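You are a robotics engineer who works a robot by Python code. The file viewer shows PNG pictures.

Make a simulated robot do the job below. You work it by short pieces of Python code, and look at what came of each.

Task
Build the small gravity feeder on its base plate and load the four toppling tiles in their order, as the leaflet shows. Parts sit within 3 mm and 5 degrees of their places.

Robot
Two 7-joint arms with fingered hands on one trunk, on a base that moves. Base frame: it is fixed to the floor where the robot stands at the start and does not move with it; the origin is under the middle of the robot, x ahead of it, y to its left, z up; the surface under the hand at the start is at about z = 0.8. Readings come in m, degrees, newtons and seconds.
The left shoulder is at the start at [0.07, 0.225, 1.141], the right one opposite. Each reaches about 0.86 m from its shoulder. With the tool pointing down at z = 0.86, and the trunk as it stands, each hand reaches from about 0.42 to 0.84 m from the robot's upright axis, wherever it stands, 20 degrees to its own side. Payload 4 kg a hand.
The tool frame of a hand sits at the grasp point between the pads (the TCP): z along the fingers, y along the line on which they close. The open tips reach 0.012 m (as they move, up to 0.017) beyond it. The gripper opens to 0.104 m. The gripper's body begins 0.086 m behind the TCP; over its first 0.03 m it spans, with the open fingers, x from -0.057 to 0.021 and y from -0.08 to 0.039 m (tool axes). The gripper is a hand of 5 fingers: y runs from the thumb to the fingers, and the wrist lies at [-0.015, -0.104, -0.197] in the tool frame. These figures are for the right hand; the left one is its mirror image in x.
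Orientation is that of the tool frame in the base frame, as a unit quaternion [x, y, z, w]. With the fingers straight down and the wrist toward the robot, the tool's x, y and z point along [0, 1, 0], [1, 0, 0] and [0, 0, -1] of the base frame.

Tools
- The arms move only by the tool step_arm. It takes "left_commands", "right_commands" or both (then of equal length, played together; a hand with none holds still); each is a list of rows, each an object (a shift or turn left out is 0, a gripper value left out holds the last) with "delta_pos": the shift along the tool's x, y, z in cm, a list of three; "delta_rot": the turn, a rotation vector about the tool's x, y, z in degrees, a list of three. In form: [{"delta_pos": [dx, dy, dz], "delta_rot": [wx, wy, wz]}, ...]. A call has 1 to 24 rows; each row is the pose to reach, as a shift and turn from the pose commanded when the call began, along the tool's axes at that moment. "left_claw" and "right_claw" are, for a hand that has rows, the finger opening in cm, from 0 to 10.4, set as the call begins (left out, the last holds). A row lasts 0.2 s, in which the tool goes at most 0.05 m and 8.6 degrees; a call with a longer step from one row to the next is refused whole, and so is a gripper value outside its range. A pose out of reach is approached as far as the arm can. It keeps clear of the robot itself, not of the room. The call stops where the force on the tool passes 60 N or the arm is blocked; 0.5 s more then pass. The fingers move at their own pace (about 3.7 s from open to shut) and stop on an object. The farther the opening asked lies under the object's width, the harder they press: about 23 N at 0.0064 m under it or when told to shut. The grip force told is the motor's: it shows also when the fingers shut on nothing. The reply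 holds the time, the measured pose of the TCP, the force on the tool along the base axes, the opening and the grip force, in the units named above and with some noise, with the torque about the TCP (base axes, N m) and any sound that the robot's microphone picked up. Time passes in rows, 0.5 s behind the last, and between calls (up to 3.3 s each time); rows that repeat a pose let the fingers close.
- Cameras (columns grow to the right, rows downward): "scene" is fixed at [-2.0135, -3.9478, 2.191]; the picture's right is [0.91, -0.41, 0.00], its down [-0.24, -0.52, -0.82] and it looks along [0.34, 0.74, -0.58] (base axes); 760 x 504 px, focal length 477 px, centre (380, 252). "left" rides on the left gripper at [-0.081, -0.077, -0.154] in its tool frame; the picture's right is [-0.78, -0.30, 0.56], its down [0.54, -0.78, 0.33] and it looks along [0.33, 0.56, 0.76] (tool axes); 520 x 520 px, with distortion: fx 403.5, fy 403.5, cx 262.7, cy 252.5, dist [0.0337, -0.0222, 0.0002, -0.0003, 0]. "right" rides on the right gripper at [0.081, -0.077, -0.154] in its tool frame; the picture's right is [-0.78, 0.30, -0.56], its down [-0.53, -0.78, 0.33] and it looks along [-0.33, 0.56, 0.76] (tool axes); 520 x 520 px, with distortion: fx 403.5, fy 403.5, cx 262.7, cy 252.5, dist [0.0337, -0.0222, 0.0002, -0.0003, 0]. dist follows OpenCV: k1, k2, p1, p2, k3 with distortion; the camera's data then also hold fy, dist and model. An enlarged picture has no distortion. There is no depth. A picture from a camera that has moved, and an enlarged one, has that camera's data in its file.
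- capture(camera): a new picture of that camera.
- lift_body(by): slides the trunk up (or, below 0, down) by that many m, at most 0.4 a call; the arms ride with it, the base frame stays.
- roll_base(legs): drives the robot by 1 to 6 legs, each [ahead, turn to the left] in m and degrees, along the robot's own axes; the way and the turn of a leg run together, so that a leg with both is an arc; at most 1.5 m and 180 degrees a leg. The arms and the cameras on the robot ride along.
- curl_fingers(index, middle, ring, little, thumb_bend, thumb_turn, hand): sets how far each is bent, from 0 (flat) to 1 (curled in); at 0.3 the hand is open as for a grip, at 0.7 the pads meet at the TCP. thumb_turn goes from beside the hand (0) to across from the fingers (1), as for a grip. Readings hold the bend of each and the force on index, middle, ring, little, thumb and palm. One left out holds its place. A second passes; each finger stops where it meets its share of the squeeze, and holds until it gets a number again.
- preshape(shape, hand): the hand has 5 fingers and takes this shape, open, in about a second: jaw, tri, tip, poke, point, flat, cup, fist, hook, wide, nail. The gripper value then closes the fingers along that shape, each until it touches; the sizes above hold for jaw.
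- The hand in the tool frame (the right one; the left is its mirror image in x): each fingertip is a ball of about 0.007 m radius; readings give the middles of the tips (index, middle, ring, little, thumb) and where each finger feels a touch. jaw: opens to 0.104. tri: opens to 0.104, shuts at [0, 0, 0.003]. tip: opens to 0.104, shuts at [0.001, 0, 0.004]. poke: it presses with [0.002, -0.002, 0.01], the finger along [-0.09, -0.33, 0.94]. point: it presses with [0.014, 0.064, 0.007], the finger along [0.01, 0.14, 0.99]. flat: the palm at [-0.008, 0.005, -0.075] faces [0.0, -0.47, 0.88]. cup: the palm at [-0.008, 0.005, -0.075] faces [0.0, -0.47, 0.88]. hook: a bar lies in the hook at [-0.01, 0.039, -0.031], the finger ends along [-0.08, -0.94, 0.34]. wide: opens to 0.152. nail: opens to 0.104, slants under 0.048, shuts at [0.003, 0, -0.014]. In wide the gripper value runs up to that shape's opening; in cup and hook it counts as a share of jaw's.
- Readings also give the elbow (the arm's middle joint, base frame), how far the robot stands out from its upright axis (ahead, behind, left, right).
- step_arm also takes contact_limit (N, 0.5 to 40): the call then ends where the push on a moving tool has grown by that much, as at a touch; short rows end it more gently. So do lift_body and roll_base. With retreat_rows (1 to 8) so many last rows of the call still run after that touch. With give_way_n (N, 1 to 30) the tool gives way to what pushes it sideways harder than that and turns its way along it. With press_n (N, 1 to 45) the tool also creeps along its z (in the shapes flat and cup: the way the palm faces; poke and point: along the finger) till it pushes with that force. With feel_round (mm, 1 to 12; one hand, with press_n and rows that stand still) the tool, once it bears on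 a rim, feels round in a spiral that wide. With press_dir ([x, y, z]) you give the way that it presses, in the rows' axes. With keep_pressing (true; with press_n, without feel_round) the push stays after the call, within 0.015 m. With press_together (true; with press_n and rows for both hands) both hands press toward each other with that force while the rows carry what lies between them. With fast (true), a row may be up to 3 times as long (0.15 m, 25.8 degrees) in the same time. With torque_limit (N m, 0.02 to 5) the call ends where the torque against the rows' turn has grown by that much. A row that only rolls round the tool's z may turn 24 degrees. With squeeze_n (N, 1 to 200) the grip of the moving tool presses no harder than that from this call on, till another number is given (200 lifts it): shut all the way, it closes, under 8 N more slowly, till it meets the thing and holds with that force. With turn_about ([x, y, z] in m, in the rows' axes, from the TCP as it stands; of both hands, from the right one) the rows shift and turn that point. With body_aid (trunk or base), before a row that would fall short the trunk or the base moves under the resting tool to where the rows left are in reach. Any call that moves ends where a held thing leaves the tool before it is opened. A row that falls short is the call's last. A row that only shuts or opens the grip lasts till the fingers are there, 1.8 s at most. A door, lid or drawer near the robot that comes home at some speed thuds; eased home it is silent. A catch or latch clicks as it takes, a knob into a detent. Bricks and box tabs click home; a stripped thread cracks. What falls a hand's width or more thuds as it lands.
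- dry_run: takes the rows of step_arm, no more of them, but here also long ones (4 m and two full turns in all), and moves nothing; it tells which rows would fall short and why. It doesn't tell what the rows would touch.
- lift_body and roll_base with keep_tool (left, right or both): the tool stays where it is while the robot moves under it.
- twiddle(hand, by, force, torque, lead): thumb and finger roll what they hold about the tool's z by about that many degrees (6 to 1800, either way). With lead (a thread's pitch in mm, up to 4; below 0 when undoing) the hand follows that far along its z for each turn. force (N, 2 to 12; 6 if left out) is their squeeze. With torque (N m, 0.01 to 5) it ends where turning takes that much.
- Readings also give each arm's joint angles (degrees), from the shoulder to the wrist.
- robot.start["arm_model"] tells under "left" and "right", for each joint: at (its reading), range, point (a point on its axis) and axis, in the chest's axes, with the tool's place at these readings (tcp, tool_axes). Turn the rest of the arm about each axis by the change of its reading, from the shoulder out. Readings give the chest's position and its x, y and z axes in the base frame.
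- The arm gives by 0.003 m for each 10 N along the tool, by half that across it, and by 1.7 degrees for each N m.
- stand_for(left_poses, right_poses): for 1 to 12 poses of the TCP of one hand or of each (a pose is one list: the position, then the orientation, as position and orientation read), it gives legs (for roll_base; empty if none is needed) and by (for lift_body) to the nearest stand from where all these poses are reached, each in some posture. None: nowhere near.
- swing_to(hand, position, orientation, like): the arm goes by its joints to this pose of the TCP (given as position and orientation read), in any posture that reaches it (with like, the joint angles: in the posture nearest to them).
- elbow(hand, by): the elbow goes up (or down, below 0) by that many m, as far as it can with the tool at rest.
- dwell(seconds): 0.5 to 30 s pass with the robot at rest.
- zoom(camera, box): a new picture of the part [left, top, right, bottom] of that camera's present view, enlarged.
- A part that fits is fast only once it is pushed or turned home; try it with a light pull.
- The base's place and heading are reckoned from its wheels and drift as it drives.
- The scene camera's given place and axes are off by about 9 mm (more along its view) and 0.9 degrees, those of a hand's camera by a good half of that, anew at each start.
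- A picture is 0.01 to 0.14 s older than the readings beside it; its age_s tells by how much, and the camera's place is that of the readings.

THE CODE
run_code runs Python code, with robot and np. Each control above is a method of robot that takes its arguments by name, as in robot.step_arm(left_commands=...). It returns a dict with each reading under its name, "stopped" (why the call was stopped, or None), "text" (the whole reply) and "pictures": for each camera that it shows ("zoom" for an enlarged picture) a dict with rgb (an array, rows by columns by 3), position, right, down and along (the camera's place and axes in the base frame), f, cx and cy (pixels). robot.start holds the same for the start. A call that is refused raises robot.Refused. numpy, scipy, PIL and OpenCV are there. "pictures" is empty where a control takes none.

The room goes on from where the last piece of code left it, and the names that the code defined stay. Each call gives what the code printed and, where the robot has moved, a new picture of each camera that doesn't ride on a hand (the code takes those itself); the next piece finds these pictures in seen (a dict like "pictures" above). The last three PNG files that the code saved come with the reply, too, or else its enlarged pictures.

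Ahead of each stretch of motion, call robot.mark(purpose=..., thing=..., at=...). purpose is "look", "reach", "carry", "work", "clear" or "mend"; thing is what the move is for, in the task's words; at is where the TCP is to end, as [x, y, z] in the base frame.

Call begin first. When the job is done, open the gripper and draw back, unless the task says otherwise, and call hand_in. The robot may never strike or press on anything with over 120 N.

Request:
begin()

```text
The code runs in /workdir/runs/start0.
t: 0.0
left_position: [0.5616, 0.2407, 1.0344]
left_orientation: [0.707, 0.707, 0.0, 0.0]
left_force: [-0.3, -0.2, -0.1]
left_wrist_torque: [0.0, 0.02, 0.02]
left_width: 0.1036
left_grip_force: 0.0
left_shape: jaw
left_bend: [0.3, 0.3, 0.3, 0.3, 0.3, 0.97]
left_finger forces: [0.1, 0.0, 0.1, 0.0, 0.0, 0.1]
left_fingertips: [[-0.0062, 0.058, 0.0033], [0.0109, 0.0587, 0.0035], [0.0282, 0.06, -0.0003], [0.0426, 0.0575, -0.0197], [0.0002, -0.0589, 0.0013]]
left_joint angles: [54.6, 30.4, -19.6, 110.3, 37.4, -113.6, 29.2]
left_elbow: [0.3146, 0.3887, 0.9889]
right_position: [0.5091, -0.1489, 1.0448]
right_orientation: [0.707, 0.707, 0.0, 0.0]
right_force: [0.3, 0.3, 0.2]
right_wrist_torque: [-0.01, -0.01, 0.01]
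right_width: 0.1041
right_grip_force: 0.0
right_shape: jaw
right_bend: [0.3, 0.3, 0.3, 0.3, 0.3, 0.97]
right_finger forces: [0.0, 0.0, 0.0, 0.0, 0.0, 0.0]
right_fingertips: [[0.0056, 0.0583, 0.0031], [-0.0112, 0.0595, 0.0037], [-0.0279, 0.0591, 0.0001], [-0.0427, 0.0578, -0.0187], [0.0003, -0.0587, 0.002]]
right_joint angles: [111.0, 47.2, -94.8, 120.1, 72.1, -81.4, 74.8]
right_elbow: [0.2954, -0.4532, 1.2257]
trunk travel left (down, up): [-0.636, 0.304]
robot x, y, heading: [0.0033, -0.0017, -0.1]
stands out: [0.637, 0.27, 0.462, 0.519]
chest position: [-0.0005, -0.0003, 1.1406]
chest axes: [[1.0, 0.0, -0.0002], [0.0, 1.0, 0.0], [0.0002, 0.0, 1.0]]
at 0 s; pictures: scene
```

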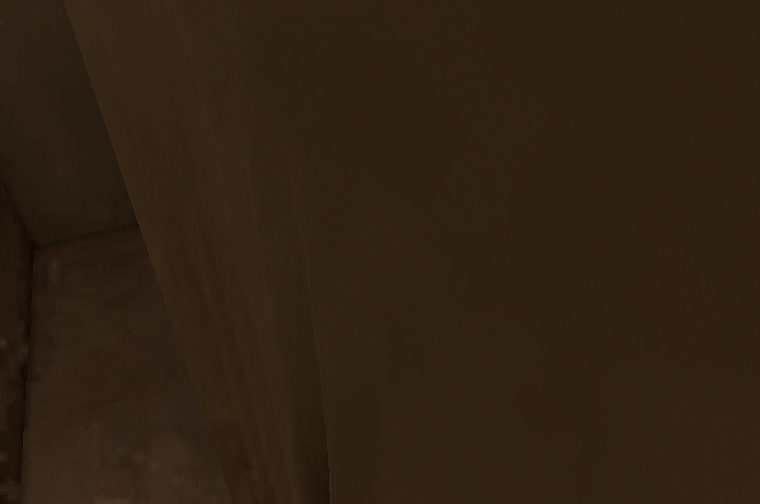

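```python
from PIL import Image
import json
def save(p,name):
    Image.fromarray(np.asarray(p['rgb']).astype(np.uint8)).save(name)
for c in ['left','right']:
    r=robot.capture(camera=c)
    p=r['pictures'][c]
    save(p,c+'.png')
    print({k:v for k,v in p.items() if k!='rgb'})
print(robot.start.keys())
print(robot.start['arm_model'])
```

```text
{'position': array([0.483 , 0.1592, 1.1886]), 'right': array([-0.2962, -0.7774, -0.555 ]), 'down': array([-0.7772,  0.534 , -0.333 ]), 'along': array([ 0.5553,  0.3327, -0.7623]), 'f': 403.5, 'cx': 262.7, 'cy': 252.5, 'fy': 403.5, 'dist': array([ 0.0337, -0.0222,  0.0002, -0.0003,  0.    ]), 'model': 'radial', 'age_s': 0.109}
{'position': array([ 0.433 , -0.0657,  1.1992]), 'right': array([ 0.2958, -0.7765,  0.5564]), 'down': array([-0.7775, -0.534 , -0.332 ]), 'along': array([ 0.5549, -0.3345, -0.7616]), 'f': 403.5, 'cx': 262.7, 'cy': 252.5, 'fy': 403.5, 'dist': array([ 0.0337, -0.0222,  0.0002, -0.0003,  0.    ]), 'model': 'radial', 'age_s': 0.088}
dict_keys(['stopped', 'text', 't', 'left_position', 'left_orientation', 'left_force', 'left_wrist_torque', 'left_width', 'left_grip_force', 'left_shape', 'left_bend', 'left_finger forces', 'left_fingertips', 'left_joint angles', 'left_elbow', 'right_position', 'right_orientation', 'right_force', 'right_wrist_torque', 'right_width', 'right_grip_force', 'right_shape', 'right_bend', 'right_finger forces', 'right_fingertips', 'right_joint angles', 'right_elbow', 'trunk travel left (down, up)', 'robot x, y, heading', 'stands out', 'chest position', 'chest axes', 'pictures', 'arm_model'])
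{'left': {'at': [54.58, 30.4, -19.58, 110.33, 37.38, -113.65, 29.18], 'range': [[-66.0, 170.0], [-23.0, 147.0], [-147.0, 147.0], [2.0, 144.0], [-164.0, 164.0], [-115.0, 115.0], [-172.0, 172.0]], 'point': [[0.0698, 0.155, 0.0001], [0.0698, 0.225, 0.0001], [0.1394, 0.2751, -0.0494], [0.3155, 0.3862, -0.1514], [0.3728, 0.3494, -0.0766], [0.4566, 0.2552, 0.0924], [0.4896, 0.2552, 0.0484]], 'axis': [[0.0, -1.0, 0.0], [0.5793, 0.0, 0.8151], [-0.703, -0.506, 0.4997], [0.1945, -0.8127, -0.5493], [-0.3973, 0.4468, -0.8016], [-0.39, -0.8729, -0.2932], [-0.6016, 0.0005, 0.7988]], 'slides': [False, False, False, False, False, False, False], 'tcp': [0.5609, 0.2401, -0.1049], 'tool_axes': [[0.0007, 1.0, -0.0001], [1.0, -0.0007, -0.0002], [-0.0002, -0.0001, -1.0]]}, 'right': {'at': [111.02, 47.17, -94.8, 120.11, 72.12, -81.42, 74.84], 'range': [[-66.0, 170.0], [-23.0, 147.0], [-147.0, 147.0], [2.0, 144.0], [-164.0, 164.0], [-115.0, 115.0], [-172.0, 172.0]], 'point': [[0.0698, -0.155, 0.0001], [0.0698, -0.225, 0.0001], [0.1326, -0.2976, 0.0242], [0.2934, -0.4535, 0.0843], [0.3411, -0.3647, 0.094], [0.4039, -0.1637, 0.1018], [0.437, -0.1637, 0.0579]], 'axis': [[0.0, -1.0, 0.0], [0.3589, 0.0, -0.9334], [0.6345, -0.7334, 0.244], [-0.3003, 0.0569, 0.9521], [0.2978, 0.9539, 0.0369], [0.7702, -0.263, 0.5811], [0.6021, -0.0007, -0.7984]], 'slides': [False, False, False, False, False, False, False], 'tcp': [0.5084, -0.1488, -0.0954], 'tool_axes': [[0.0016, 1.0, 0.0003], [1.0, -0.0016, 0.0004], [0.0004, 0.0003, -1.0]]}}
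at 0 s; pictures: left.png, right.png
```

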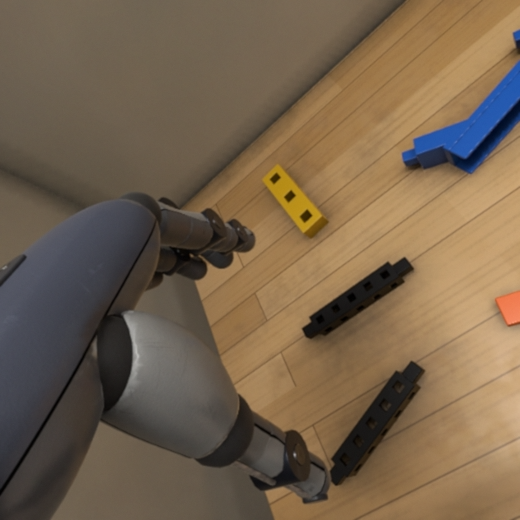

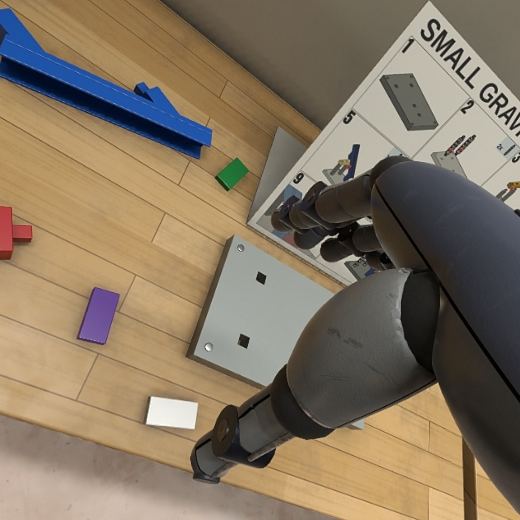

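```python
import cv2
from scipy.spatial.transform import Rotation as Rot
PICS={}
def cap(c,name=None):
    p=robot.capture(camera=c)['pictures'][c]
    if name: PICS[name]=p; save(p,name+'.png')
    return p
def zoom(c,box,name=None):
    p=robot.zoom(camera=c,box=[int(b) for b in box])['pictures']['zoom']
    if name: PICS[name]=p; save(p,name+'.png')
    return p
def Rc(p): return np.array([p['right'],p['down'],p['along']])
def proj(p,X):
    X=np.asarray(X,float); sh=X.shape[:-1]
    Y=(X.reshape(-1,3)-p['position'])@Rc(p).T
    x=Y[:,0]/Y[:,2]; y=Y[:,1]/Y[:,2]
    d=p.get('dist')
    if d is not None:
        r2=x*x+y*y; r2c=np.minimum(r2,1.5); k=1+d[0]*r2c+d[1]*r2c*r2c
        x,y=x*k+2*d[2]*x*y+d[3]*(r2+2*x*x), y*k+d[2]*(r2+2*y*y)+2*d[3]*x*y
    u=np.stack([p['f']*x+p['cx'],p.get('fy',p['f'])*y+p['cy']],-1)
    u[Y[:,2]<=0]=-1e4
    return u.reshape(sh+(2,))
def ray(p,uv):
    K=np.array([[p['f'],0,p['cx']],[0,p.get('fy',p['f']),p['cy']],[0,0,1]])
    d=p.get('dist')
    n=cv2.undistortPoints(np.array(uv,float).reshape(-1,1,2),K,None if d is None else np.array(d)).reshape(-1,2)
    v=np.c_[n,np.ones(len(n))]@Rc(p)
    v/=np.linalg.norm(v,axis=1)[:,None]
    return v[0] if np.ndim(uv)==1 else v
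def onz(p,uv,z):
    v=ray(p,uv); o=np.array(p['position'])
    return o+v*((z-o[2])/v[...,2])[...,None]
def top(p,z,x0,x1,y0,y1,res=0.001):
    xs=np.arange(x1,x0,-res); ys=np.arange(y1,y0,-res)
    X=np.stack([*np.meshgrid(xs,ys,indexing='ij'),np.full((len(xs),len(ys)),z)],-1)
    u=proj(p,X).astype(np.float32)
    return cv2.remap(np.asarray(p['rgb']).astype(np.uint8),u[...,0],u[...,1],cv2.INTER_CUBIC)
L0=cap('left');R0=cap('right'); PICS['L0']=L0;PICS['R0']=R0
z=zoom('right',[240,0,520,280],'z1'); print({k:v for k,v in z.items() if k!='rgb'},z['rgb'].shape)
a=top(L0,0.8,0.3,1.1,-0.6,0.6);b=top(R0,0.8,0.3,1.1,-0.6,0.6)
Image.fromarray(a).save('a.png');Image.fromarray(b).save('b.png')
```

```text
{'position': array([ 0.433 , -0.0657,  1.1992]), 'right': array([ 0.2958, -0.7765,  0.5564]), 'down': array([-0.7775, -0.534 , -0.332 ]), 'along': array([ 0.5549, -0.3345, -0.7616]), 'f': 755.8, 'cx': 42.4, 'cy': 468.5, 'age_s': 0.088} (520, 520, 3)
at 0 s; pictures: z1.png, a.png, b.png
```

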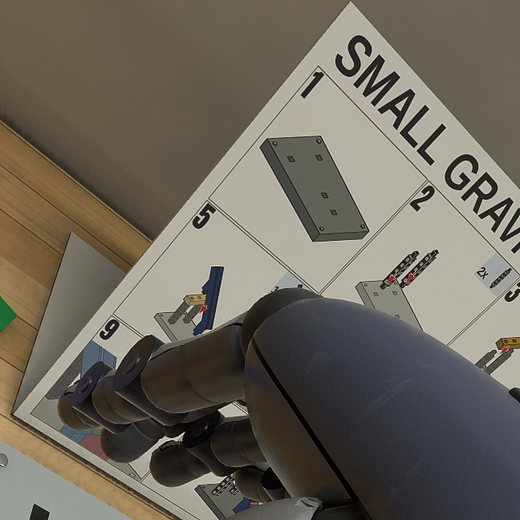

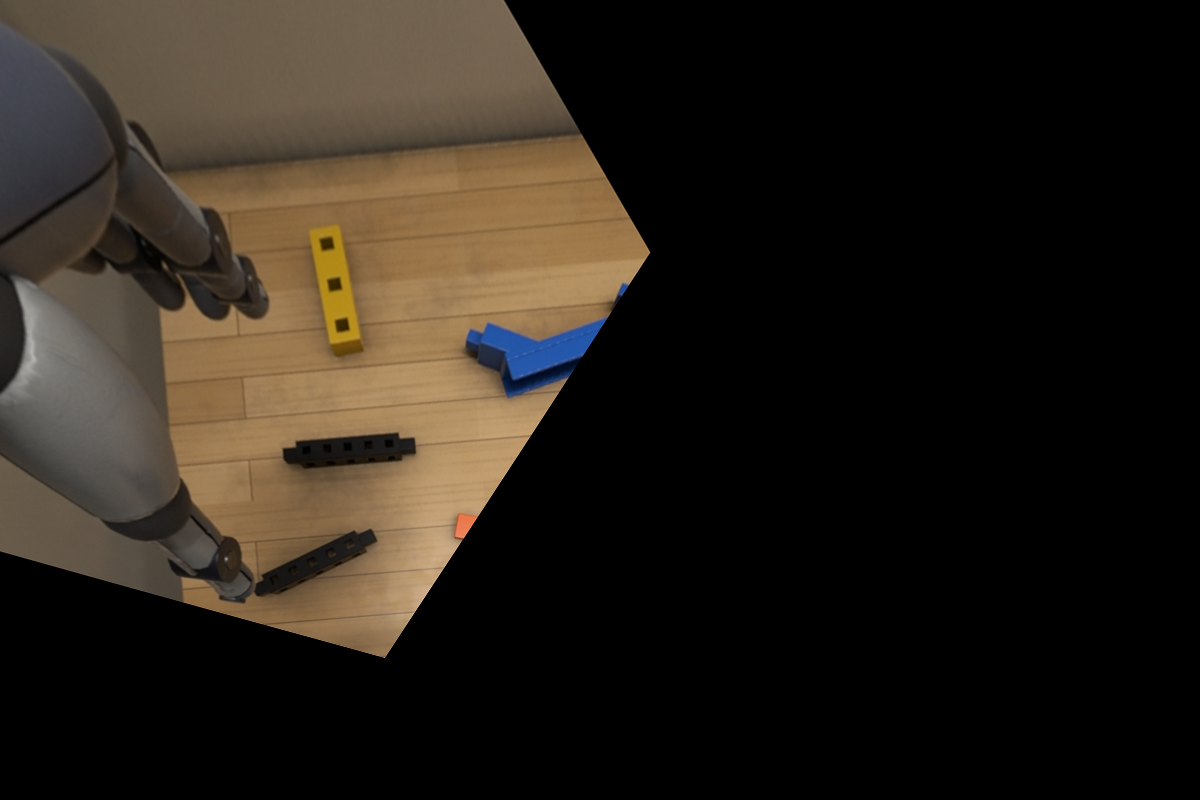

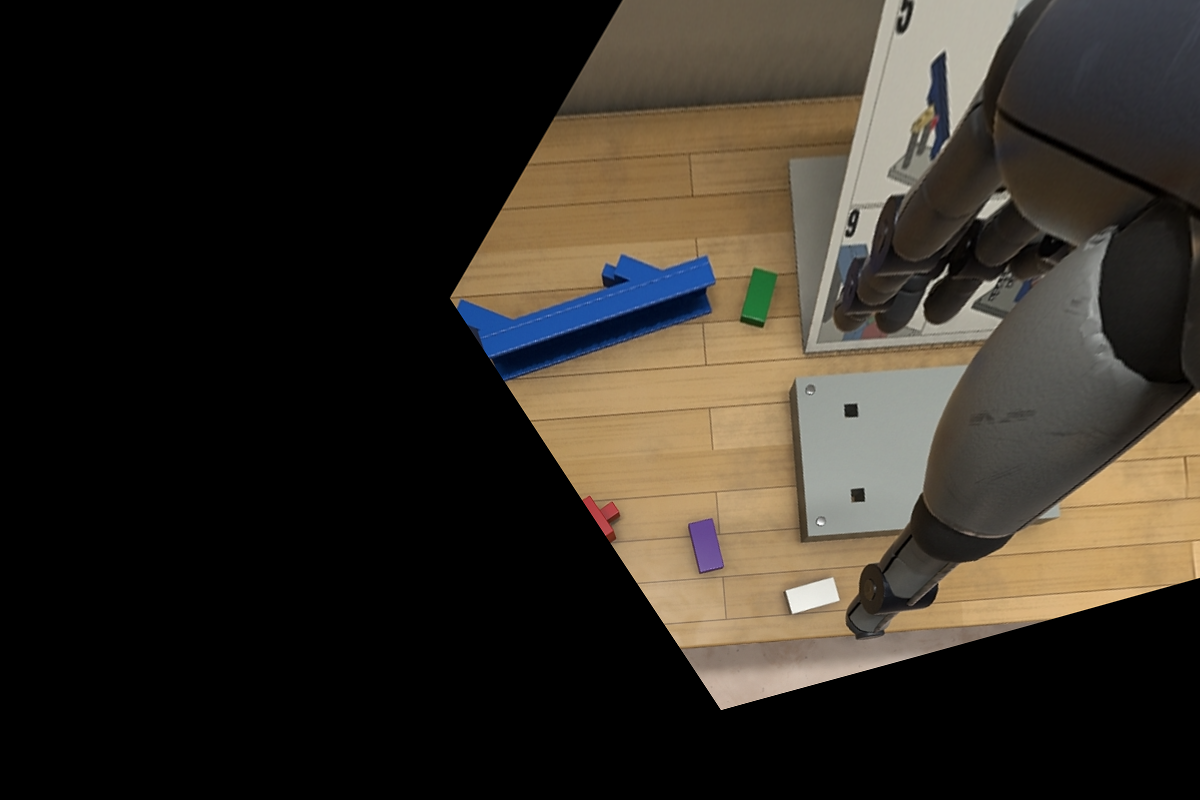

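```python
p=R0
bl=onz(p,(248,222),0.803); print(bl)
v=ray(p,(430,1)); o=p['position']
n=np.array([-0.06,1,0]); t=((bl-o)@n)/(v@n); tl=o+v*t; print(tl, np.linalg.norm(tl-bl), np.degrees(np.arctan2(tl[0]-bl[0],tl[2]-bl[2])))
up=(tl-bl)/np.linalg.norm(tl-bl); rt=-n/np.linalg.norm(n); nn=np.cross(rt,up)
def onpl(p,uv,P0,n):
    v=ray(p,uv);o=np.array(p['position']); return o+v*(((P0-o)@n)/(v@n))[...,None]
for uv in [(315,66),(428,178),(208,200),(115,316)]:
    q=onpl(PICS['z1'],uv,bl,nn); print((q-bl)@rt,(q-bl)@up)
print(robot.start['text'])
```

```text
[ 0.74863287 -0.20488952  0.803     ]
[ 0.8977682  -0.1959414   1.06697412] 0.3033211973575115 29.464794999296426
0.006715680519288054 0.2709203659821551
0.10758142750117099 0.27260766633856304
0.009066746996428317 0.18335720591478055
0.011257585376675249 0.09428527910728629
t: 0.0
left_position: [0.5616, 0.2407, 1.0344]
left_orientation: [0.707, 0.707, 0.0, 0.0]
left_force: [-0.3, -0.2, -0.1]
left_wrist_torque: [0.0, 0.02, 0.02]
left_width: 0.1036
left_grip_force: 0.0
left_shape: jaw
left_bend: [0.3, 0.3, 0.3, 0.3, 0.3, 0.97]
left_finger forces: [0.1, 0.0, 0.1, 0.0, 0.0, 0.1]
left_fingertips: [[-0.0062, 0.058, 0.0033], [0.0109, 0.0587, 0.0035], [0.0282, 0.06, -0.0003], [0.0426, 0.0575, -0.0197], [0.0002, -0.0589, 0.0013]]
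left_joint angles: [54.6, 30.4, -19.6, 110.3, 37.4, -113.6, 29.2]
left_elbow: [0.3146, 0.3887, 0.9889]
right_position: [0.5091, -0.1489, 1.0448]
right_orientation: [0.707, 0.707, 0.0, 0.0]
right_force: [0.3, 0.3, 0.2]
right_wrist_torque: [-0.01, -0.01, 0.01]
right_width: 0.1041
right_grip_force: 0.0
right_shape: jaw
right_bend: [0.3, 0.3, 0.3, 0.3, 0.3, 0.97]
right_finger forces: [0.0, 0.0, 0.0, 0.0, 0.0, 0.0]
right_fingertips: [[0.0056, 0.0583, 0.0031], [-0.0112, 0.0595, 0.0037], [-0.0279, 0.0591, 0.0001], [-0.0427, 0.0578, -0.0187], [0.0003, -0.0587, 0.002]]
right_joint angles: [111.0, 47.2, -94.8, 120.1, 72.1, -81.4, 74.8]
right_elbow: [0.2954, -0.4532, 1.2257]
trunk travel left (down, up): [-0.636, 0.304]
robot x, y, heading: [0.0033, -0.0017, -0.1]
stands out: [0.637, 0.27, 0.462, 0.519]
chest position: [-0.0005, -0.0003, 1.1406]
chest axes: [[1.0, 0.0, -0.0002], [0.0, 1.0, 0.0], [0.0002, 0.0, 1.0]]
at 0 s; pictures: none, as the robot has not moved
```

```python
from scipy.optimize import minimize, least_squares
from scipy.spatial.transform import Slerp
ST=dict(robot.start)
def Rq(q): return Rot.from_quat(q).as_matrix()
CMD={h:(np.array(ST[h+'_position']),Rq(ST[h+'_orientation'])) for h in ['left','right']}
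CAMT={}
for h,p in (('left',L0),('right',R0)):
    P,R=CMD[h]
    CAMT[h]=(R.T@(p['position']-P), Rc(p)@R)
    print(CAMT[h])
def camat(h,P,R):
    c,A=CAMT[h]; B=A@R.T
    return dict(position=P+R@c,right=B[0],down=B[1],along=B[2],f=403.5,cx=262.7,cy=252.5,dist=L0['dist'])
mask=np.ones((520,520),np.uint8)
cv2.fillPoly(mask,[np.array([(520,210),(400,153),(330,178),(268,210),(275,240),(340,270),(300,330),(270,385),(215,405),(188,450),(200,488),(330,440),(440,390),(520,520)])],0)
big=np.zeros((1520,1520),np.uint8); big[500:1020,500:1020]=mask
from scipy import ndimage as ndi
SD=ndi.distance_transform_edt(big)-ndi.distance_transform_edt(1-big)
def vis(h,P,R,X):
    u=proj(camat(h,P,R),X)
    if h=='left': u[:,0]=2*262.7-u[:,0]
    return ndi.map_coordinates(SD,[u[:,1]+500,u[:,0]+500],order=1,mode='nearest')
pts=np.array([bl+rt*a+up*b for a in np.linspace(0,0.42,6) for b in np.linspace(0,0.275,4)])
P0,R0m=CMD['right']
best=[]
rng=np.random.default_rng(0)
for k in range(30):
    def f(x):
        P=P0+x[:3];R=Rot.from_rotvec(x[3:]).as_matrix()@R0m
        return np.r_[np.minimum(vis('right',P,R,pts)-8,0)*0.1,x[:3]*3,x[3:]*1.0,max(0,0.45-P[0])*30]
    s=least_squares(f,rng.normal(size=6)*[.1,.1,.1,.4,.4,.4]); best.append((s.cost,s.x))
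best.sort(key=lambda a:a[0])
for c,x in best[:30:4]: print(round(c,3),(P0+x[:3]).round(3),np.degrees(x[3:]).round(0))
```

```text
(array([-0.0815, -0.0786, -0.1542]), array([[-0.7774, -0.2962,  0.555 ],
       [ 0.534 , -0.7772,  0.333 ],
       [ 0.3327,  0.5553,  0.7623]]))
(array([ 0.0832, -0.0761, -0.1544]), array([[-0.7765,  0.2958, -0.5564],
       [-0.534 , -0.7775,  0.332 ],
       [-0.3345,  0.5549,  0.7616]]))
0.227 [ 0.52  -0.167  1.162] [-23. -22.  -6.]
0.243 [ 0.466 -0.175  1.152] [-14. -15. -28.]
0.301 [ 0.464 -0.156  1.173] [ -6. -11. -36.]
0.301 [ 0.464 -0.156  1.173] [ -6. -11. -36.]
0.776 [ 0.499 -0.101  1.161] [-54. -20.  36.]
0.865 [ 0.913 -0.16   1.008] [-22.  17.  -3.]
4.27 [ 0.519 -0.495  1.178] [-16. -33.  55.]
218.943 [ 0.94  -0.537  1.238] [38. 93. 73.]
at 0 s; pictures: none, as the robot has not moved
```

```python
def upd(r):
    for k,v in r.items():
        if k not in('pictures',): ST[k]=v
    return r
def pose(h): return np.array(ST[h+'_position']),Rq(ST[h+'_orientation'])
def rows_from(P0,R0_,poses):
    return [dict(delta_pos=(100*R0_.T@(P-P0)).tolist(),delta_rot=np.degrees(Rot.from_matrix(R0_.T@R).as_rotvec()).tolist()) for P,R in poses]
def ang(A,B): return np.degrees(Rot.from_matrix(A.T@B).magnitude())
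def path(P0,R0_,wps,v=0.04,w=7.0,n=None,blend=0.25):
    # smooth path through the way points, eased at both ends
    W=[(P0,R0_)]+[(np.array(P,float),R) for P,R in wps]
    c=[max(np.linalg.norm(b[0]-a[0])/v,ang(a[1],b[1])/w,1e-3) for a,b in zip(W,W[1:])]
    s=np.r_[0,np.cumsum(c)]; T=s[-1]
    ramp=min(2.0,T)
    if n is None: n=int(np.ceil(T+ramp))
    n=max(n,1)
    t=(np.arange(n*20)+.5)/20; rp=min(2.0,n/2)
    vel=np.minimum(1,np.minimum(t,n-t)/rp); ss=np.cumsum(vel); ss=(ss/ss[-1]*T)[19::20]
    sl=Slerp(s,Rot.from_matrix([x[1] for x in W])); PP=np.array([x[0] for x in W])
    out=[]
    for u in np.clip(ss,0,T):
        out.append((np.array([np.interp(u,s,PP[:,i]) for i in range(3)]),sl(u).as_matrix()))
    return out
def brief(h):
    P,R=pose(h)
    print(h,'t',ST['t'],'P',P.round(4),'q',ST[h+'_orientation'],'F',ST[h+'_force'],'T',ST[h+'_wrist_torque'],'w',ST[h+'_width'],'g',ST[h+'_grip_force'],'ff',ST[h+'_finger forces'],'J',ST[h+'_joint angles'],'stop',ST['stopped'])
def play(poses,claw=None,base=None,quiet=False,**kw):
    # poses: {hand:[(P,R),...]}
    n=max(len(v) for v in poses.values())
    poses={h:list(v)+[v[-1]]*(n-len(v)) for h,v in poses.items()}
    k=int(np.ceil(n/24)); m=int(np.ceil(n/k))
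    for i in range(0,n,m):
        a={}
        for h,v in poses.items():
            a[h+'_commands']=rows_from(*CMD[h],v[i:i+m])
            if claw and h in claw and i==0: a[h+'_claw']=claw[h]
        r=upd(robot.step_arm(**a,**kw))
        for h,v in poses.items():
            CMD[h]=v[i:i+m][-1]
            if r['stopped'] or any(x in kw for x in('press_n','give_way_n')): CMD[h]=pose(h)
        if r['stopped']: break
    if not quiet:
        for h in poses: brief(h)
    return r
def go(h,wps,claw=None,v=0.04,w=7.0,n=None,hold=0,**kw):
    ps=path(*CMD[h],wps,v,w,n); ps+= [ps[-1]]*hold
    return play({h:ps},None if claw is None else {h:claw},**kw)
def dry(h,wps):
    r=robot.dry_run(**{h+'_commands':rows_from(*CMD[h],[(np.array(P,float),R) for P,R in wps])}); print(r['text']); return r
def RV(*a): return Rot.from_rotvec(np.radians(a)).as_matrix()
DOWN=np.array([[0,1,0],[1,0,0],[0,0,-1.]])
Pl=np.array([0.52,-0.167,1.162]);Rl=RV(-23,-22,-6)@DOWN
r=dry('right',[(Pl,Rl)]); print(r.keys())
for i in range(4):
    r=robot.capture(camera='right'); print(r.get('right_position'),r.get('right_orientation'),r['pictures']['right']['position'])
print(r['text'])
```

```text
every row is in reach
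right fingertips at the last pose, as now bent (base frame): [[0.575, -0.164, 1.18], [0.573, -0.18, 1.186], [0.569, -0.194, 1.195], [0.558, -0.2, 1.216], [0.466, -0.166, 1.138]]
dict_keys(['stopped', 'text', 'every row is in reach', 'right fingertips at the last pose, as now bent (base frame)', 'pictures'])
None None [ 0.433  -0.0657  1.1992]
None None [ 0.433  -0.0657  1.1992]
None None [ 0.433  -0.0657  1.1992]
None None [ 0.433  -0.0657  1.1992]
taken
at 0 s; pictures: scene
```

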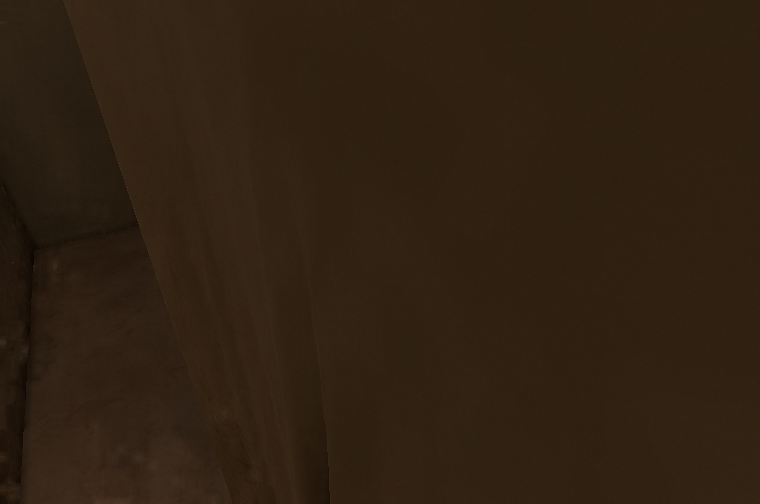

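```python
robot.mark(purpose='look',thing='leaflet',at=Pl.tolist())
r=go('right',[(Pl,Rl)]); print(r['pictures'].keys()); print(r['text'])
R1=cap('right','R1')
```

```text
right t 1.9 P [ 0.5187 -0.1669  1.1619] q [0.716, 0.642, -0.004, 0.274] F [-0.8, 0.6, -0.2] T [-0.02, -0.03, 0.02] w 0.1041 g 0.0 ff [0.1, 0.1, 0.1, 0.0, 0.1, 0.1] J [125.8, 36.3, -97.9, 122.0, 59.4, -101.7, 75.8] stop None
dict_keys([])
t: 1.9
left_position: [0.5618, 0.2405, 1.0344]
left_orientation: [0.707, 0.707, 0.0, 0.0]
left_force: [0.6, 0.3, 0.0]
left_wrist_torque: [-0.01, -0.01, -0.01]
left_width: 0.1036
left_grip_force: 0.0
left_shape: jaw
left_bend: [0.3, 0.3, 0.3, 0.3, 0.3, 0.97]
left_finger forces: [0.1, 0.0, 0.0, 0.1, 0.0, 0.0]
left_fingertips: [[-0.0062, 0.058, 0.0033], [0.0109, 0.0587, 0.0035], [0.0282, 0.06, -0.0003], [0.0426, 0.0575, -0.0197], [0.0002, -0.0589, 0.0013]]
left_joint angles: [54.6, 30.4, -19.6, 110.3, 37.4, -113.6, 29.2]
left_elbow: [0.3146, 0.3887, 0.9889]
right_position: [0.5187, -0.1669, 1.1619]
right_orientation: [0.716, 0.642, -0.004, 0.274]
right_force: [-0.8, 0.6, -0.2]
right_wrist_torque: [-0.02, -0.03, 0.02]
right_width: 0.1041
right_grip_force: 0.0
right_shape: jaw
right_bend: [0.3, 0.3, 0.3, 0.3, 0.3, 0.97]
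right_finger forces: [0.1, 0.1, 0.1, 0.0, 0.1, 0.1]
right_fingertips: [[0.0056, 0.0583, 0.0031], [-0.0112, 0.0595, 0.0037], [-0.0279, 0.0591, 0.0001], [-0.0427, 0.0578, -0.0187], [0.0003, -0.0587, 0.002]]
right_joint angles: [125.8, 36.3, -97.9, 122.0, 59.4, -101.7, 75.8]
right_elbow: [0.3016, -0.4058, 1.3002]
right joints allow a turn about the tool's z of: [110.0, -230.0]
trunk travel left (down, up): [-0.636, 0.304]
robot x, y, heading: [0.0033, -0.0017, -0.1]
stands out: [0.638, 0.27, 0.462, 0.471]
chest position: [-0.0006, -0.0005, 1.1408]
chest axes: [[1.0, 0.0, -0.0001], [0.0, 1.0, 0.0002], [0.0001, -0.0002, 1.0]]
at 2 s; pictures: scene, R1.png
```

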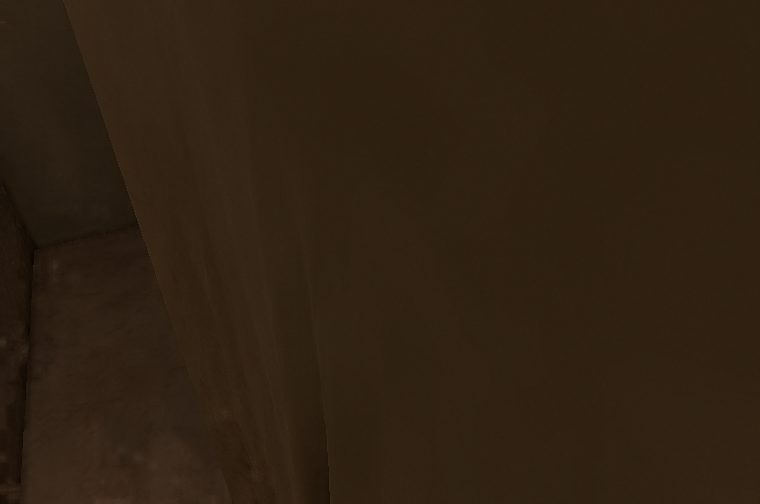

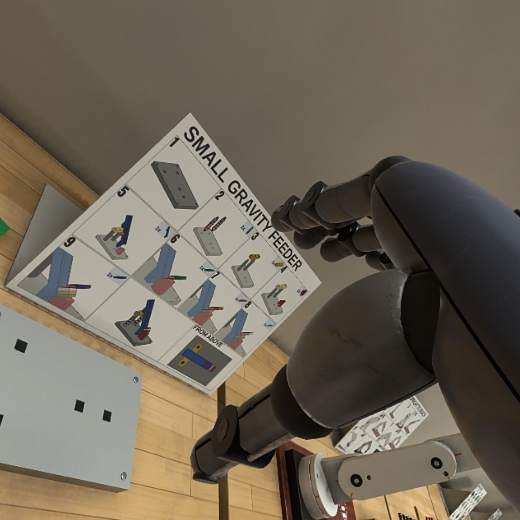

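```python
POSE={'R0':(np.array(robot.start['right_position']),DOWN),'L0':(np.array(robot.start['left_position']),DOWN),'R1':pose('right')}
cs=np.array([(191,113),(322,283),(209,394),(4,286)],float)
def norm(p,uv):
    v=ray(p,uv)@Rc(p).T; return v[...,:2]/v[...,2:]
Wl,Hl=0.40,0.30
H=cv2.getPerspectiveTransform(np.float32([(0,0),(Wl,0),(Wl,Hl),(0,Hl)]),np.float32(norm(R1,cs)))
def panel(a0,a1,b0,b1,res=0.00018):
    A,B=np.meshgrid(np.arange(a0,a1,res),np.arange(b0,b1,res))
    n=cv2.perspectiveTransform(np.stack([A,B],-1),H)
    u=n*403.5+[262.7,252.5]
    lo=u.reshape(-1,2).min(0)-2;hi=u.reshape(-1,2).max(0)+2; c=(lo+hi)/2; s=max(hi-lo)/2; s=max(s,44)
    c=np.clip(c,s,520-s)
    z=zoom('right',[c[0]-s,c[1]-s,c[0]+s,c[1]+s])
    m=(n*z['f']+[z['cx'],z['cy']]).astype(np.float32)
    return cv2.remap(np.asarray(z['rgb']).astype(np.uint8),m[...,0],m[...,1],cv2.INTER_CUBIC)
rowsI=[]
for j in range(6):
    rowsI.append(np.hstack([panel(i*0.05,(i+1)*0.05-1e-6,j*0.05,(j+1)*0.05-1e-6,0.05/350) for i in range(8)]))
LEAF=np.vstack(rowsI); print(LEAF.shape)
Image.fromarray(LEAF).resize((1400,1050),Image.LANCZOS).save('leaf.png')
```

```text
(2100, 2800, 3)
at 2 s; pictures: leaf.png
```

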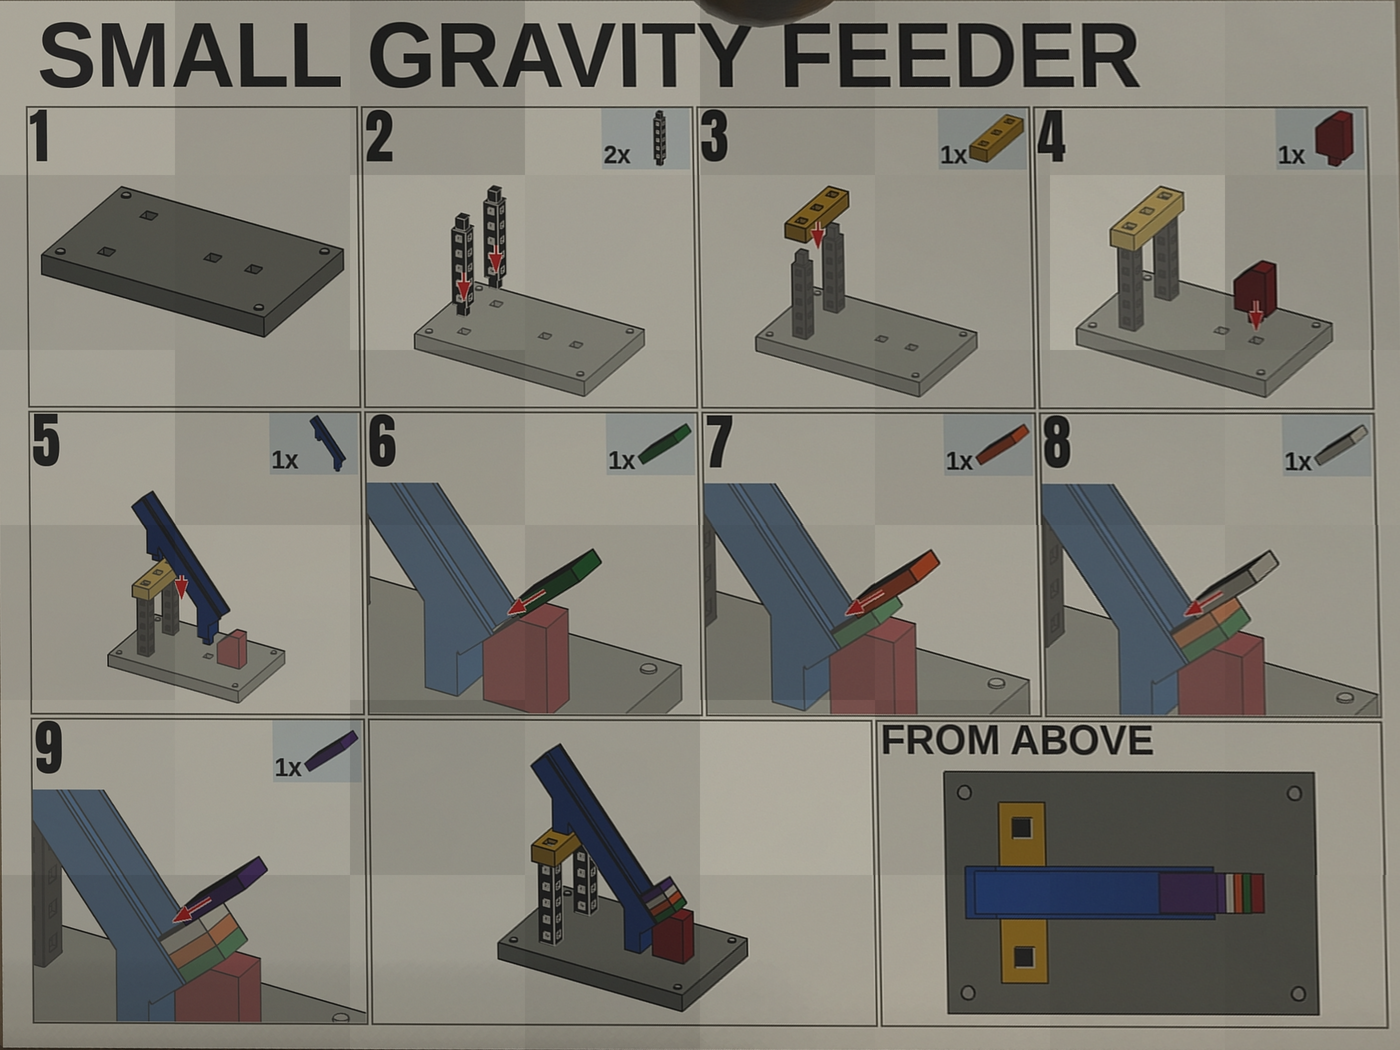

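```python
def gam(a,g=0.6): return (255*(np.asarray(a)/255.)**g).astype(np.uint8)
Image.fromarray(gam(LEAF[200:820,700:2760])).save('a.png')
Image.fromarray(gam(LEAF[820:2060,40:1400])).save('b.png')
Image.fromarray(gam(LEAF[1430:2060,900:2760])).save('c.png')
```

```text
at 2 s; pictures: b.png, c.png
```

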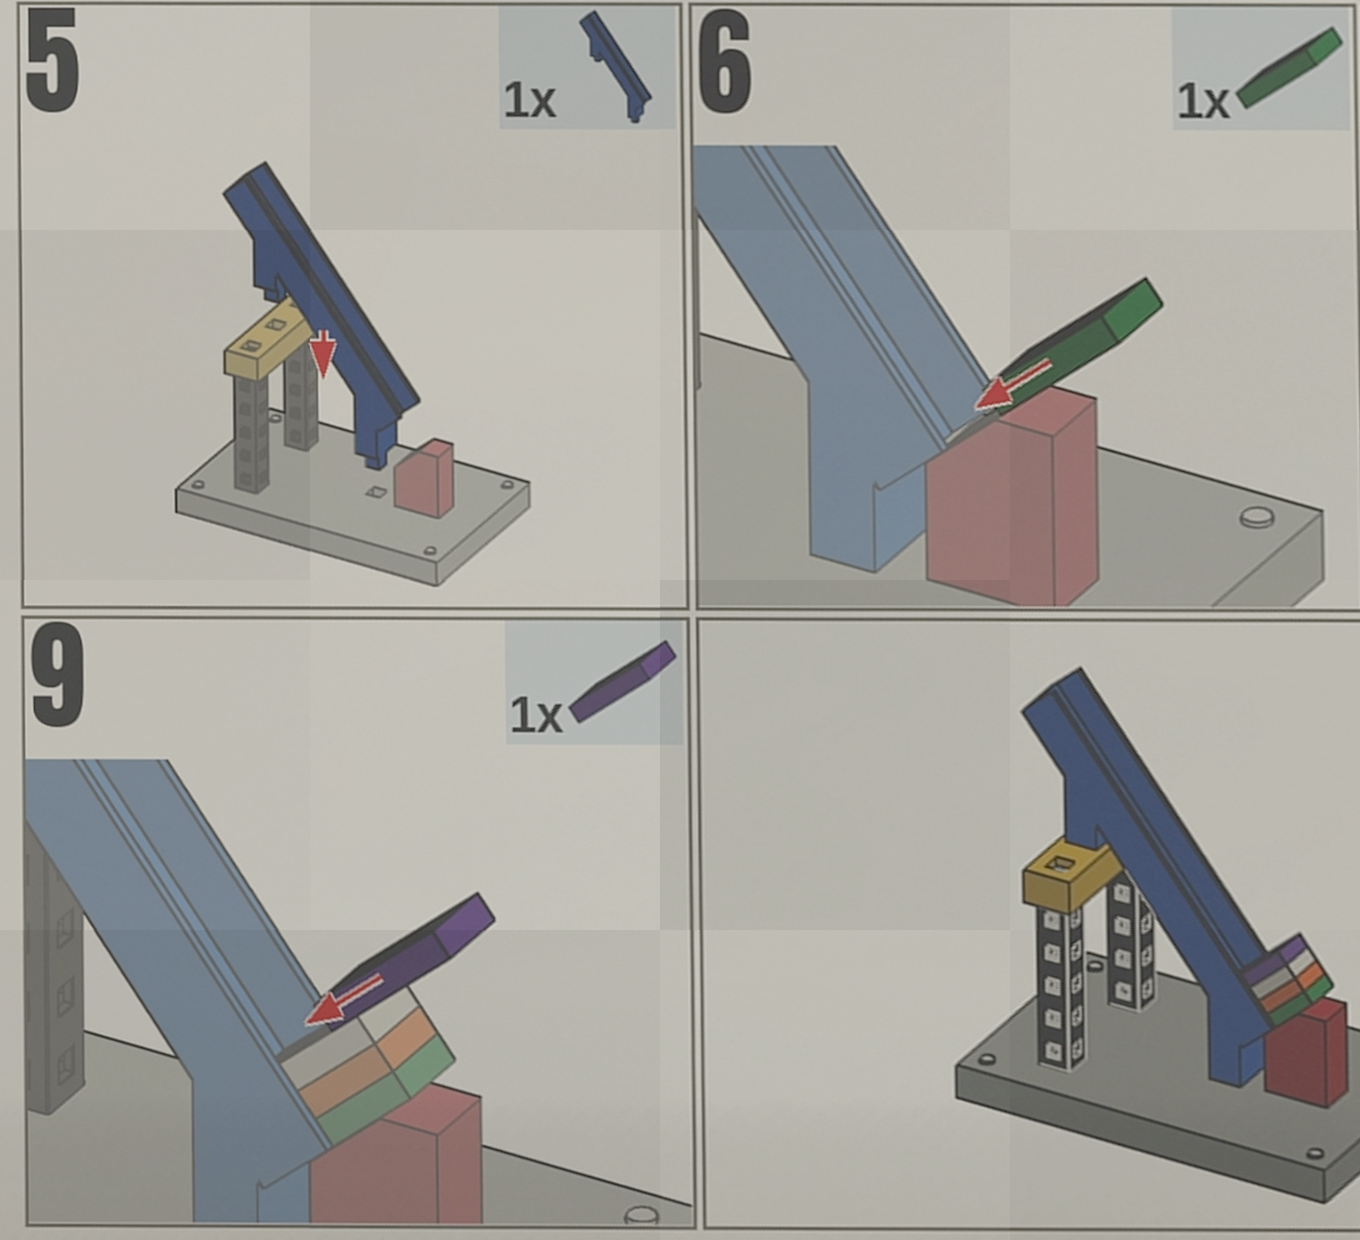

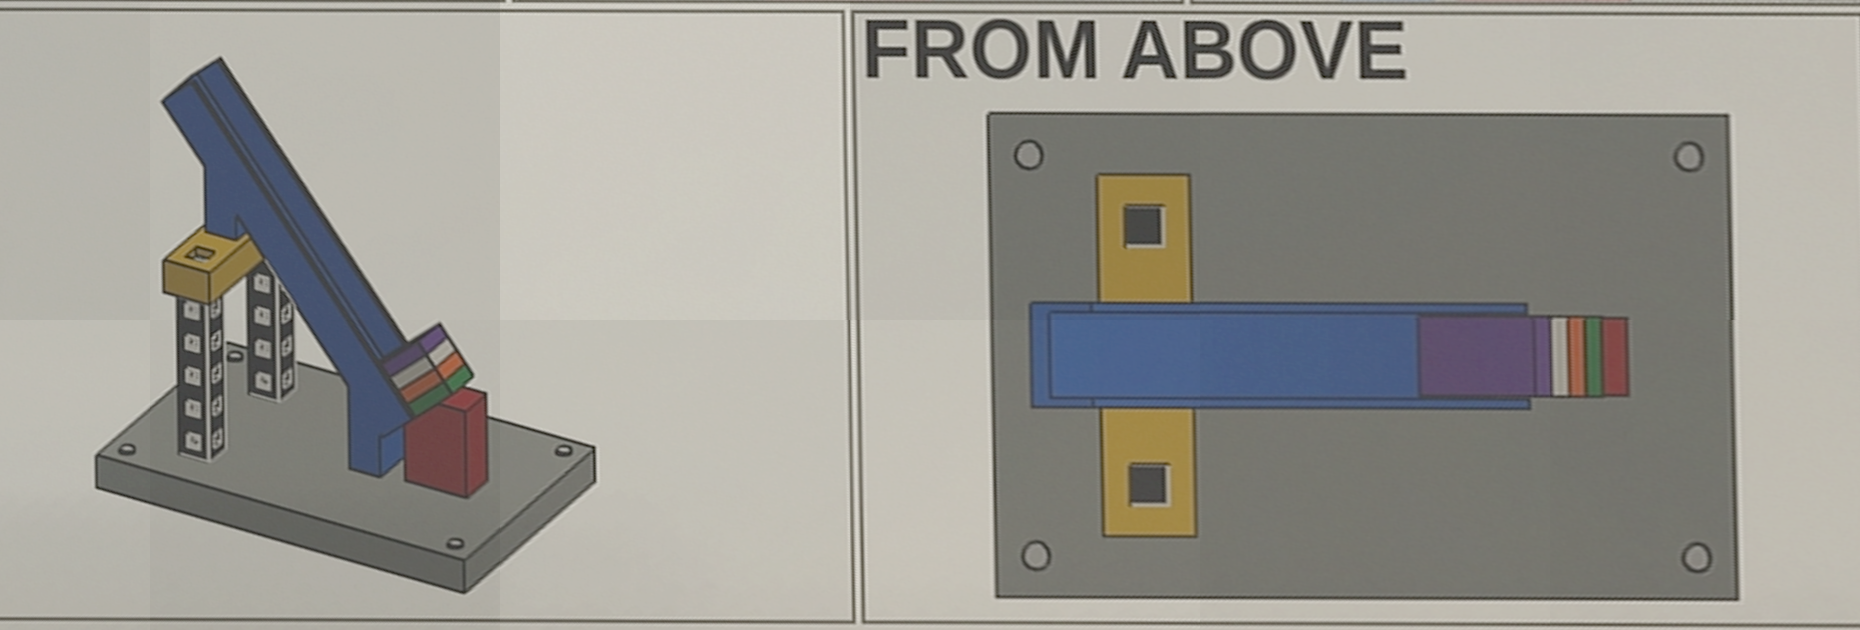

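```python
Image.fromarray(gam(LEAF[200:820,800:2760])).resize((1568,496)).save('a.png')
a=zoom('left',[295,235,425,365]);PICS['L0p1']=a
b=zoom('left',[305,355,445,495]);PICS['L0p2']=b
c=zoom('left',[250,155,340,245]);PICS['L0y']=c
d=zoom('left',[390,55,520,185]);PICS['L0b']=d
Image.fromarray(np.vstack([np.hstack([gam(a['rgb'],.5),gam(b['rgb'],.5)]),np.hstack([c['rgb'],d['rgb']]).astype(np.uint8)])).save('b.png')
z=zoom('right',[0,295,205,500],'R1b')
```

```text
at 2 s; pictures: a.png, b.png, R1b.png
```

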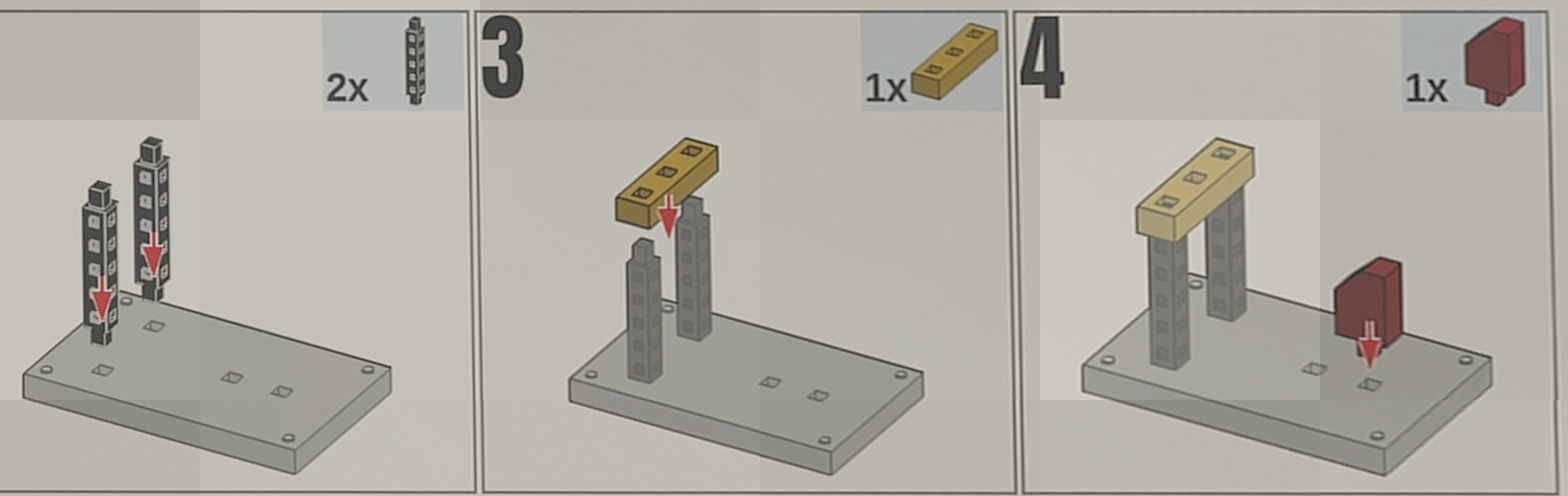

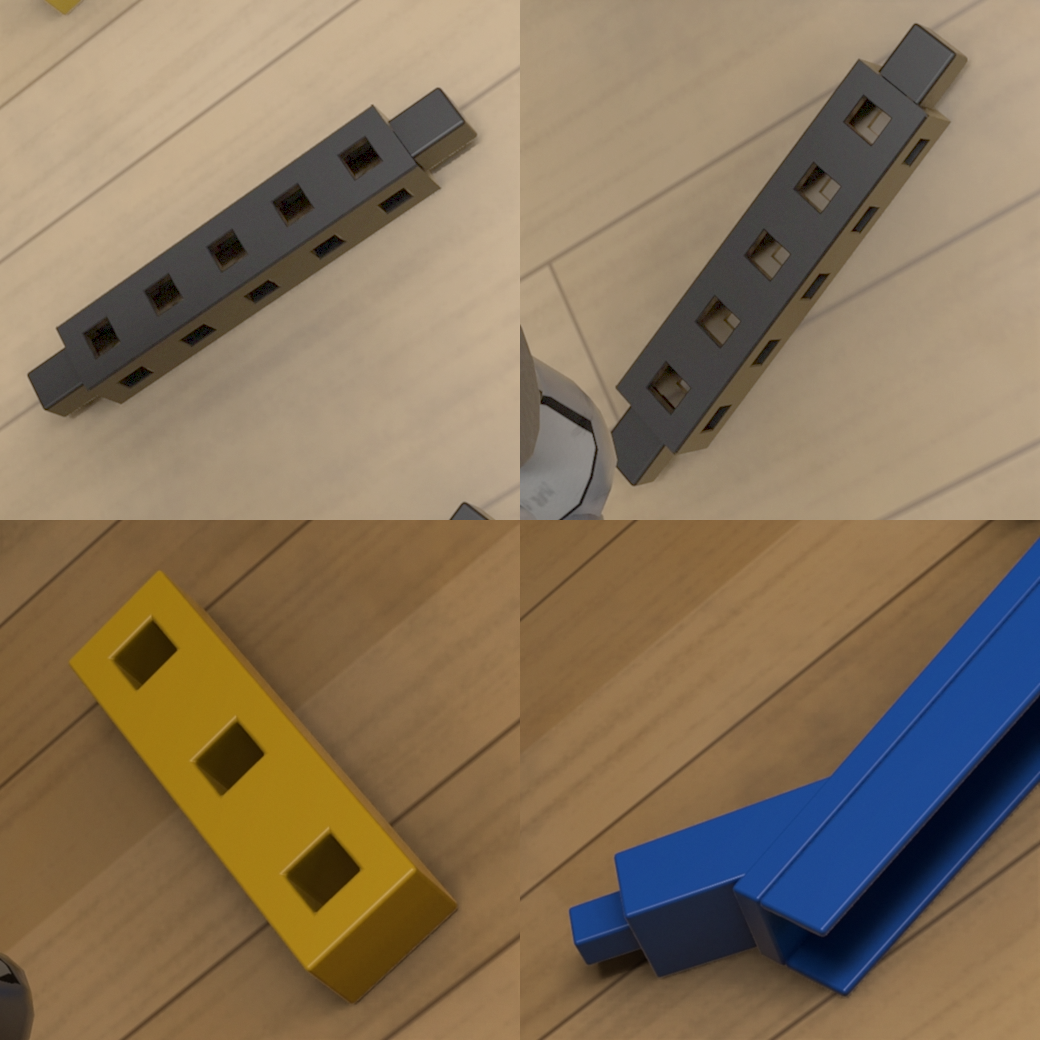

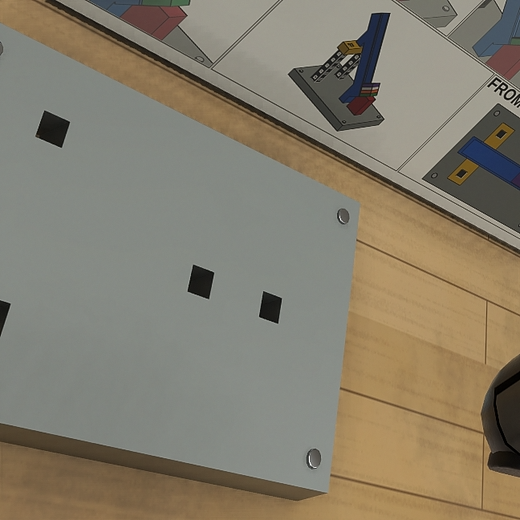

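```python
print('table left edge',onz(L0,[(274,519),(225,372),(197,288)],0.8))
print('table back edge',onz(L0,[(404,2),(300,98),(186,206)],0.8))
print('corner dir',onz(L0,[(0,165),(84,205)],0.8), L0['position'])
print('front',onz(R0,[(0,413),(190,468),(350,518)],0.8))
P,R=POSE['R1'];print(R.T@(R1['position']-P),Rc(R1)@R)
AM=robot.start['arm_model']
def fk(h,q,chest=None):
    m=AM[h]; R=np.eye(3);t=np.zeros(3);pts=[]
    for i in range(7):
        p=np.array(m['point'][i]);a=np.array(m['axis'][i]);a=a/np.linalg.norm(a)
        pts.append(R@p+t)
        Ri=cv2.Rodrigues(a*np.radians(q[i]-m['at'][i]))[0]
        t=t+R@(p-Ri@p);R=R@Ri
    P=R@np.array(m['tcp'])+t; Rt=R@np.array(m['tool_axes']).T
    c,A=chest if chest is not None else (np.array(ST['chest position']),np.array(ST['chest axes']).T)
    return c+A@P,A@Rt,np.array(pts)@A.T+c
print(fk('right',ST['right_joint angles']),pose('right'))
Image.fromarray(gam(L0['rgb'],0.7)).resize((1040,1040),Image.LANCZOS).save('a.png')
```

```text
table left edge [[0.49829857 0.41687594 0.8       ]
 [0.65279492 0.42952248 0.8       ]
 [0.77954562 0.43959556 0.8       ]]
table back edge [[0.96482617 0.02203893 0.8       ]
 [0.94964766 0.19177346 0.8       ]
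 [0.92326749 0.42224004 0.8       ]]
corner dir [[1.54633751 0.99634938 0.8       ]
 [1.11291224 0.65585299 0.8       ]] [0.483  0.1592 1.1886]
front [[ 0.45197313 -0.08009448  0.8       ]
 [ 0.46783523 -0.24998605  0.8       ]
 [ 0.48522785 -0.46013649  0.8       ]]
[ 0.08220117 -0.07556171 -0.15339513] [[-0.77394439  0.29785265 -0.55884525]
 [-0.53737415 -0.77590903  0.33062796]
 [-0.33506374  0.5560947   0.76049079]]
(array([ 0.51879778, -0.16697588,  1.16236867]), array([[ 0.17559107,  0.92196176,  0.34519058],
       [ 0.91672557, -0.02530975, -0.39871729],
       [-0.35886585,  0.38645656, -0.84962832]]), array([[ 0.06920001, -0.15550002,  1.14086202],
       [ 0.06920001, -0.22550002,  1.14084802],
       [ 0.13390252, -0.28412171,  1.18745803],
       [ 0.29597791, -0.40497007,  1.3010393 ],
       [ 0.32540735, -0.30821088,  1.3061761 ],
       [ 0.35182522, -0.09944598,  1.29499604],
       [ 0.39749096, -0.11775604,  1.27045624]])) (array([ 0.5187, -0.1669,  1.1619]), array([[ 0.17556745,  0.9216171 ,  0.34611846],
       [ 0.91723272, -0.02543424, -0.39753898],
       [-0.35757547,  0.38726608, -0.84980278]]))
at 2 s; pictures: a.png
```

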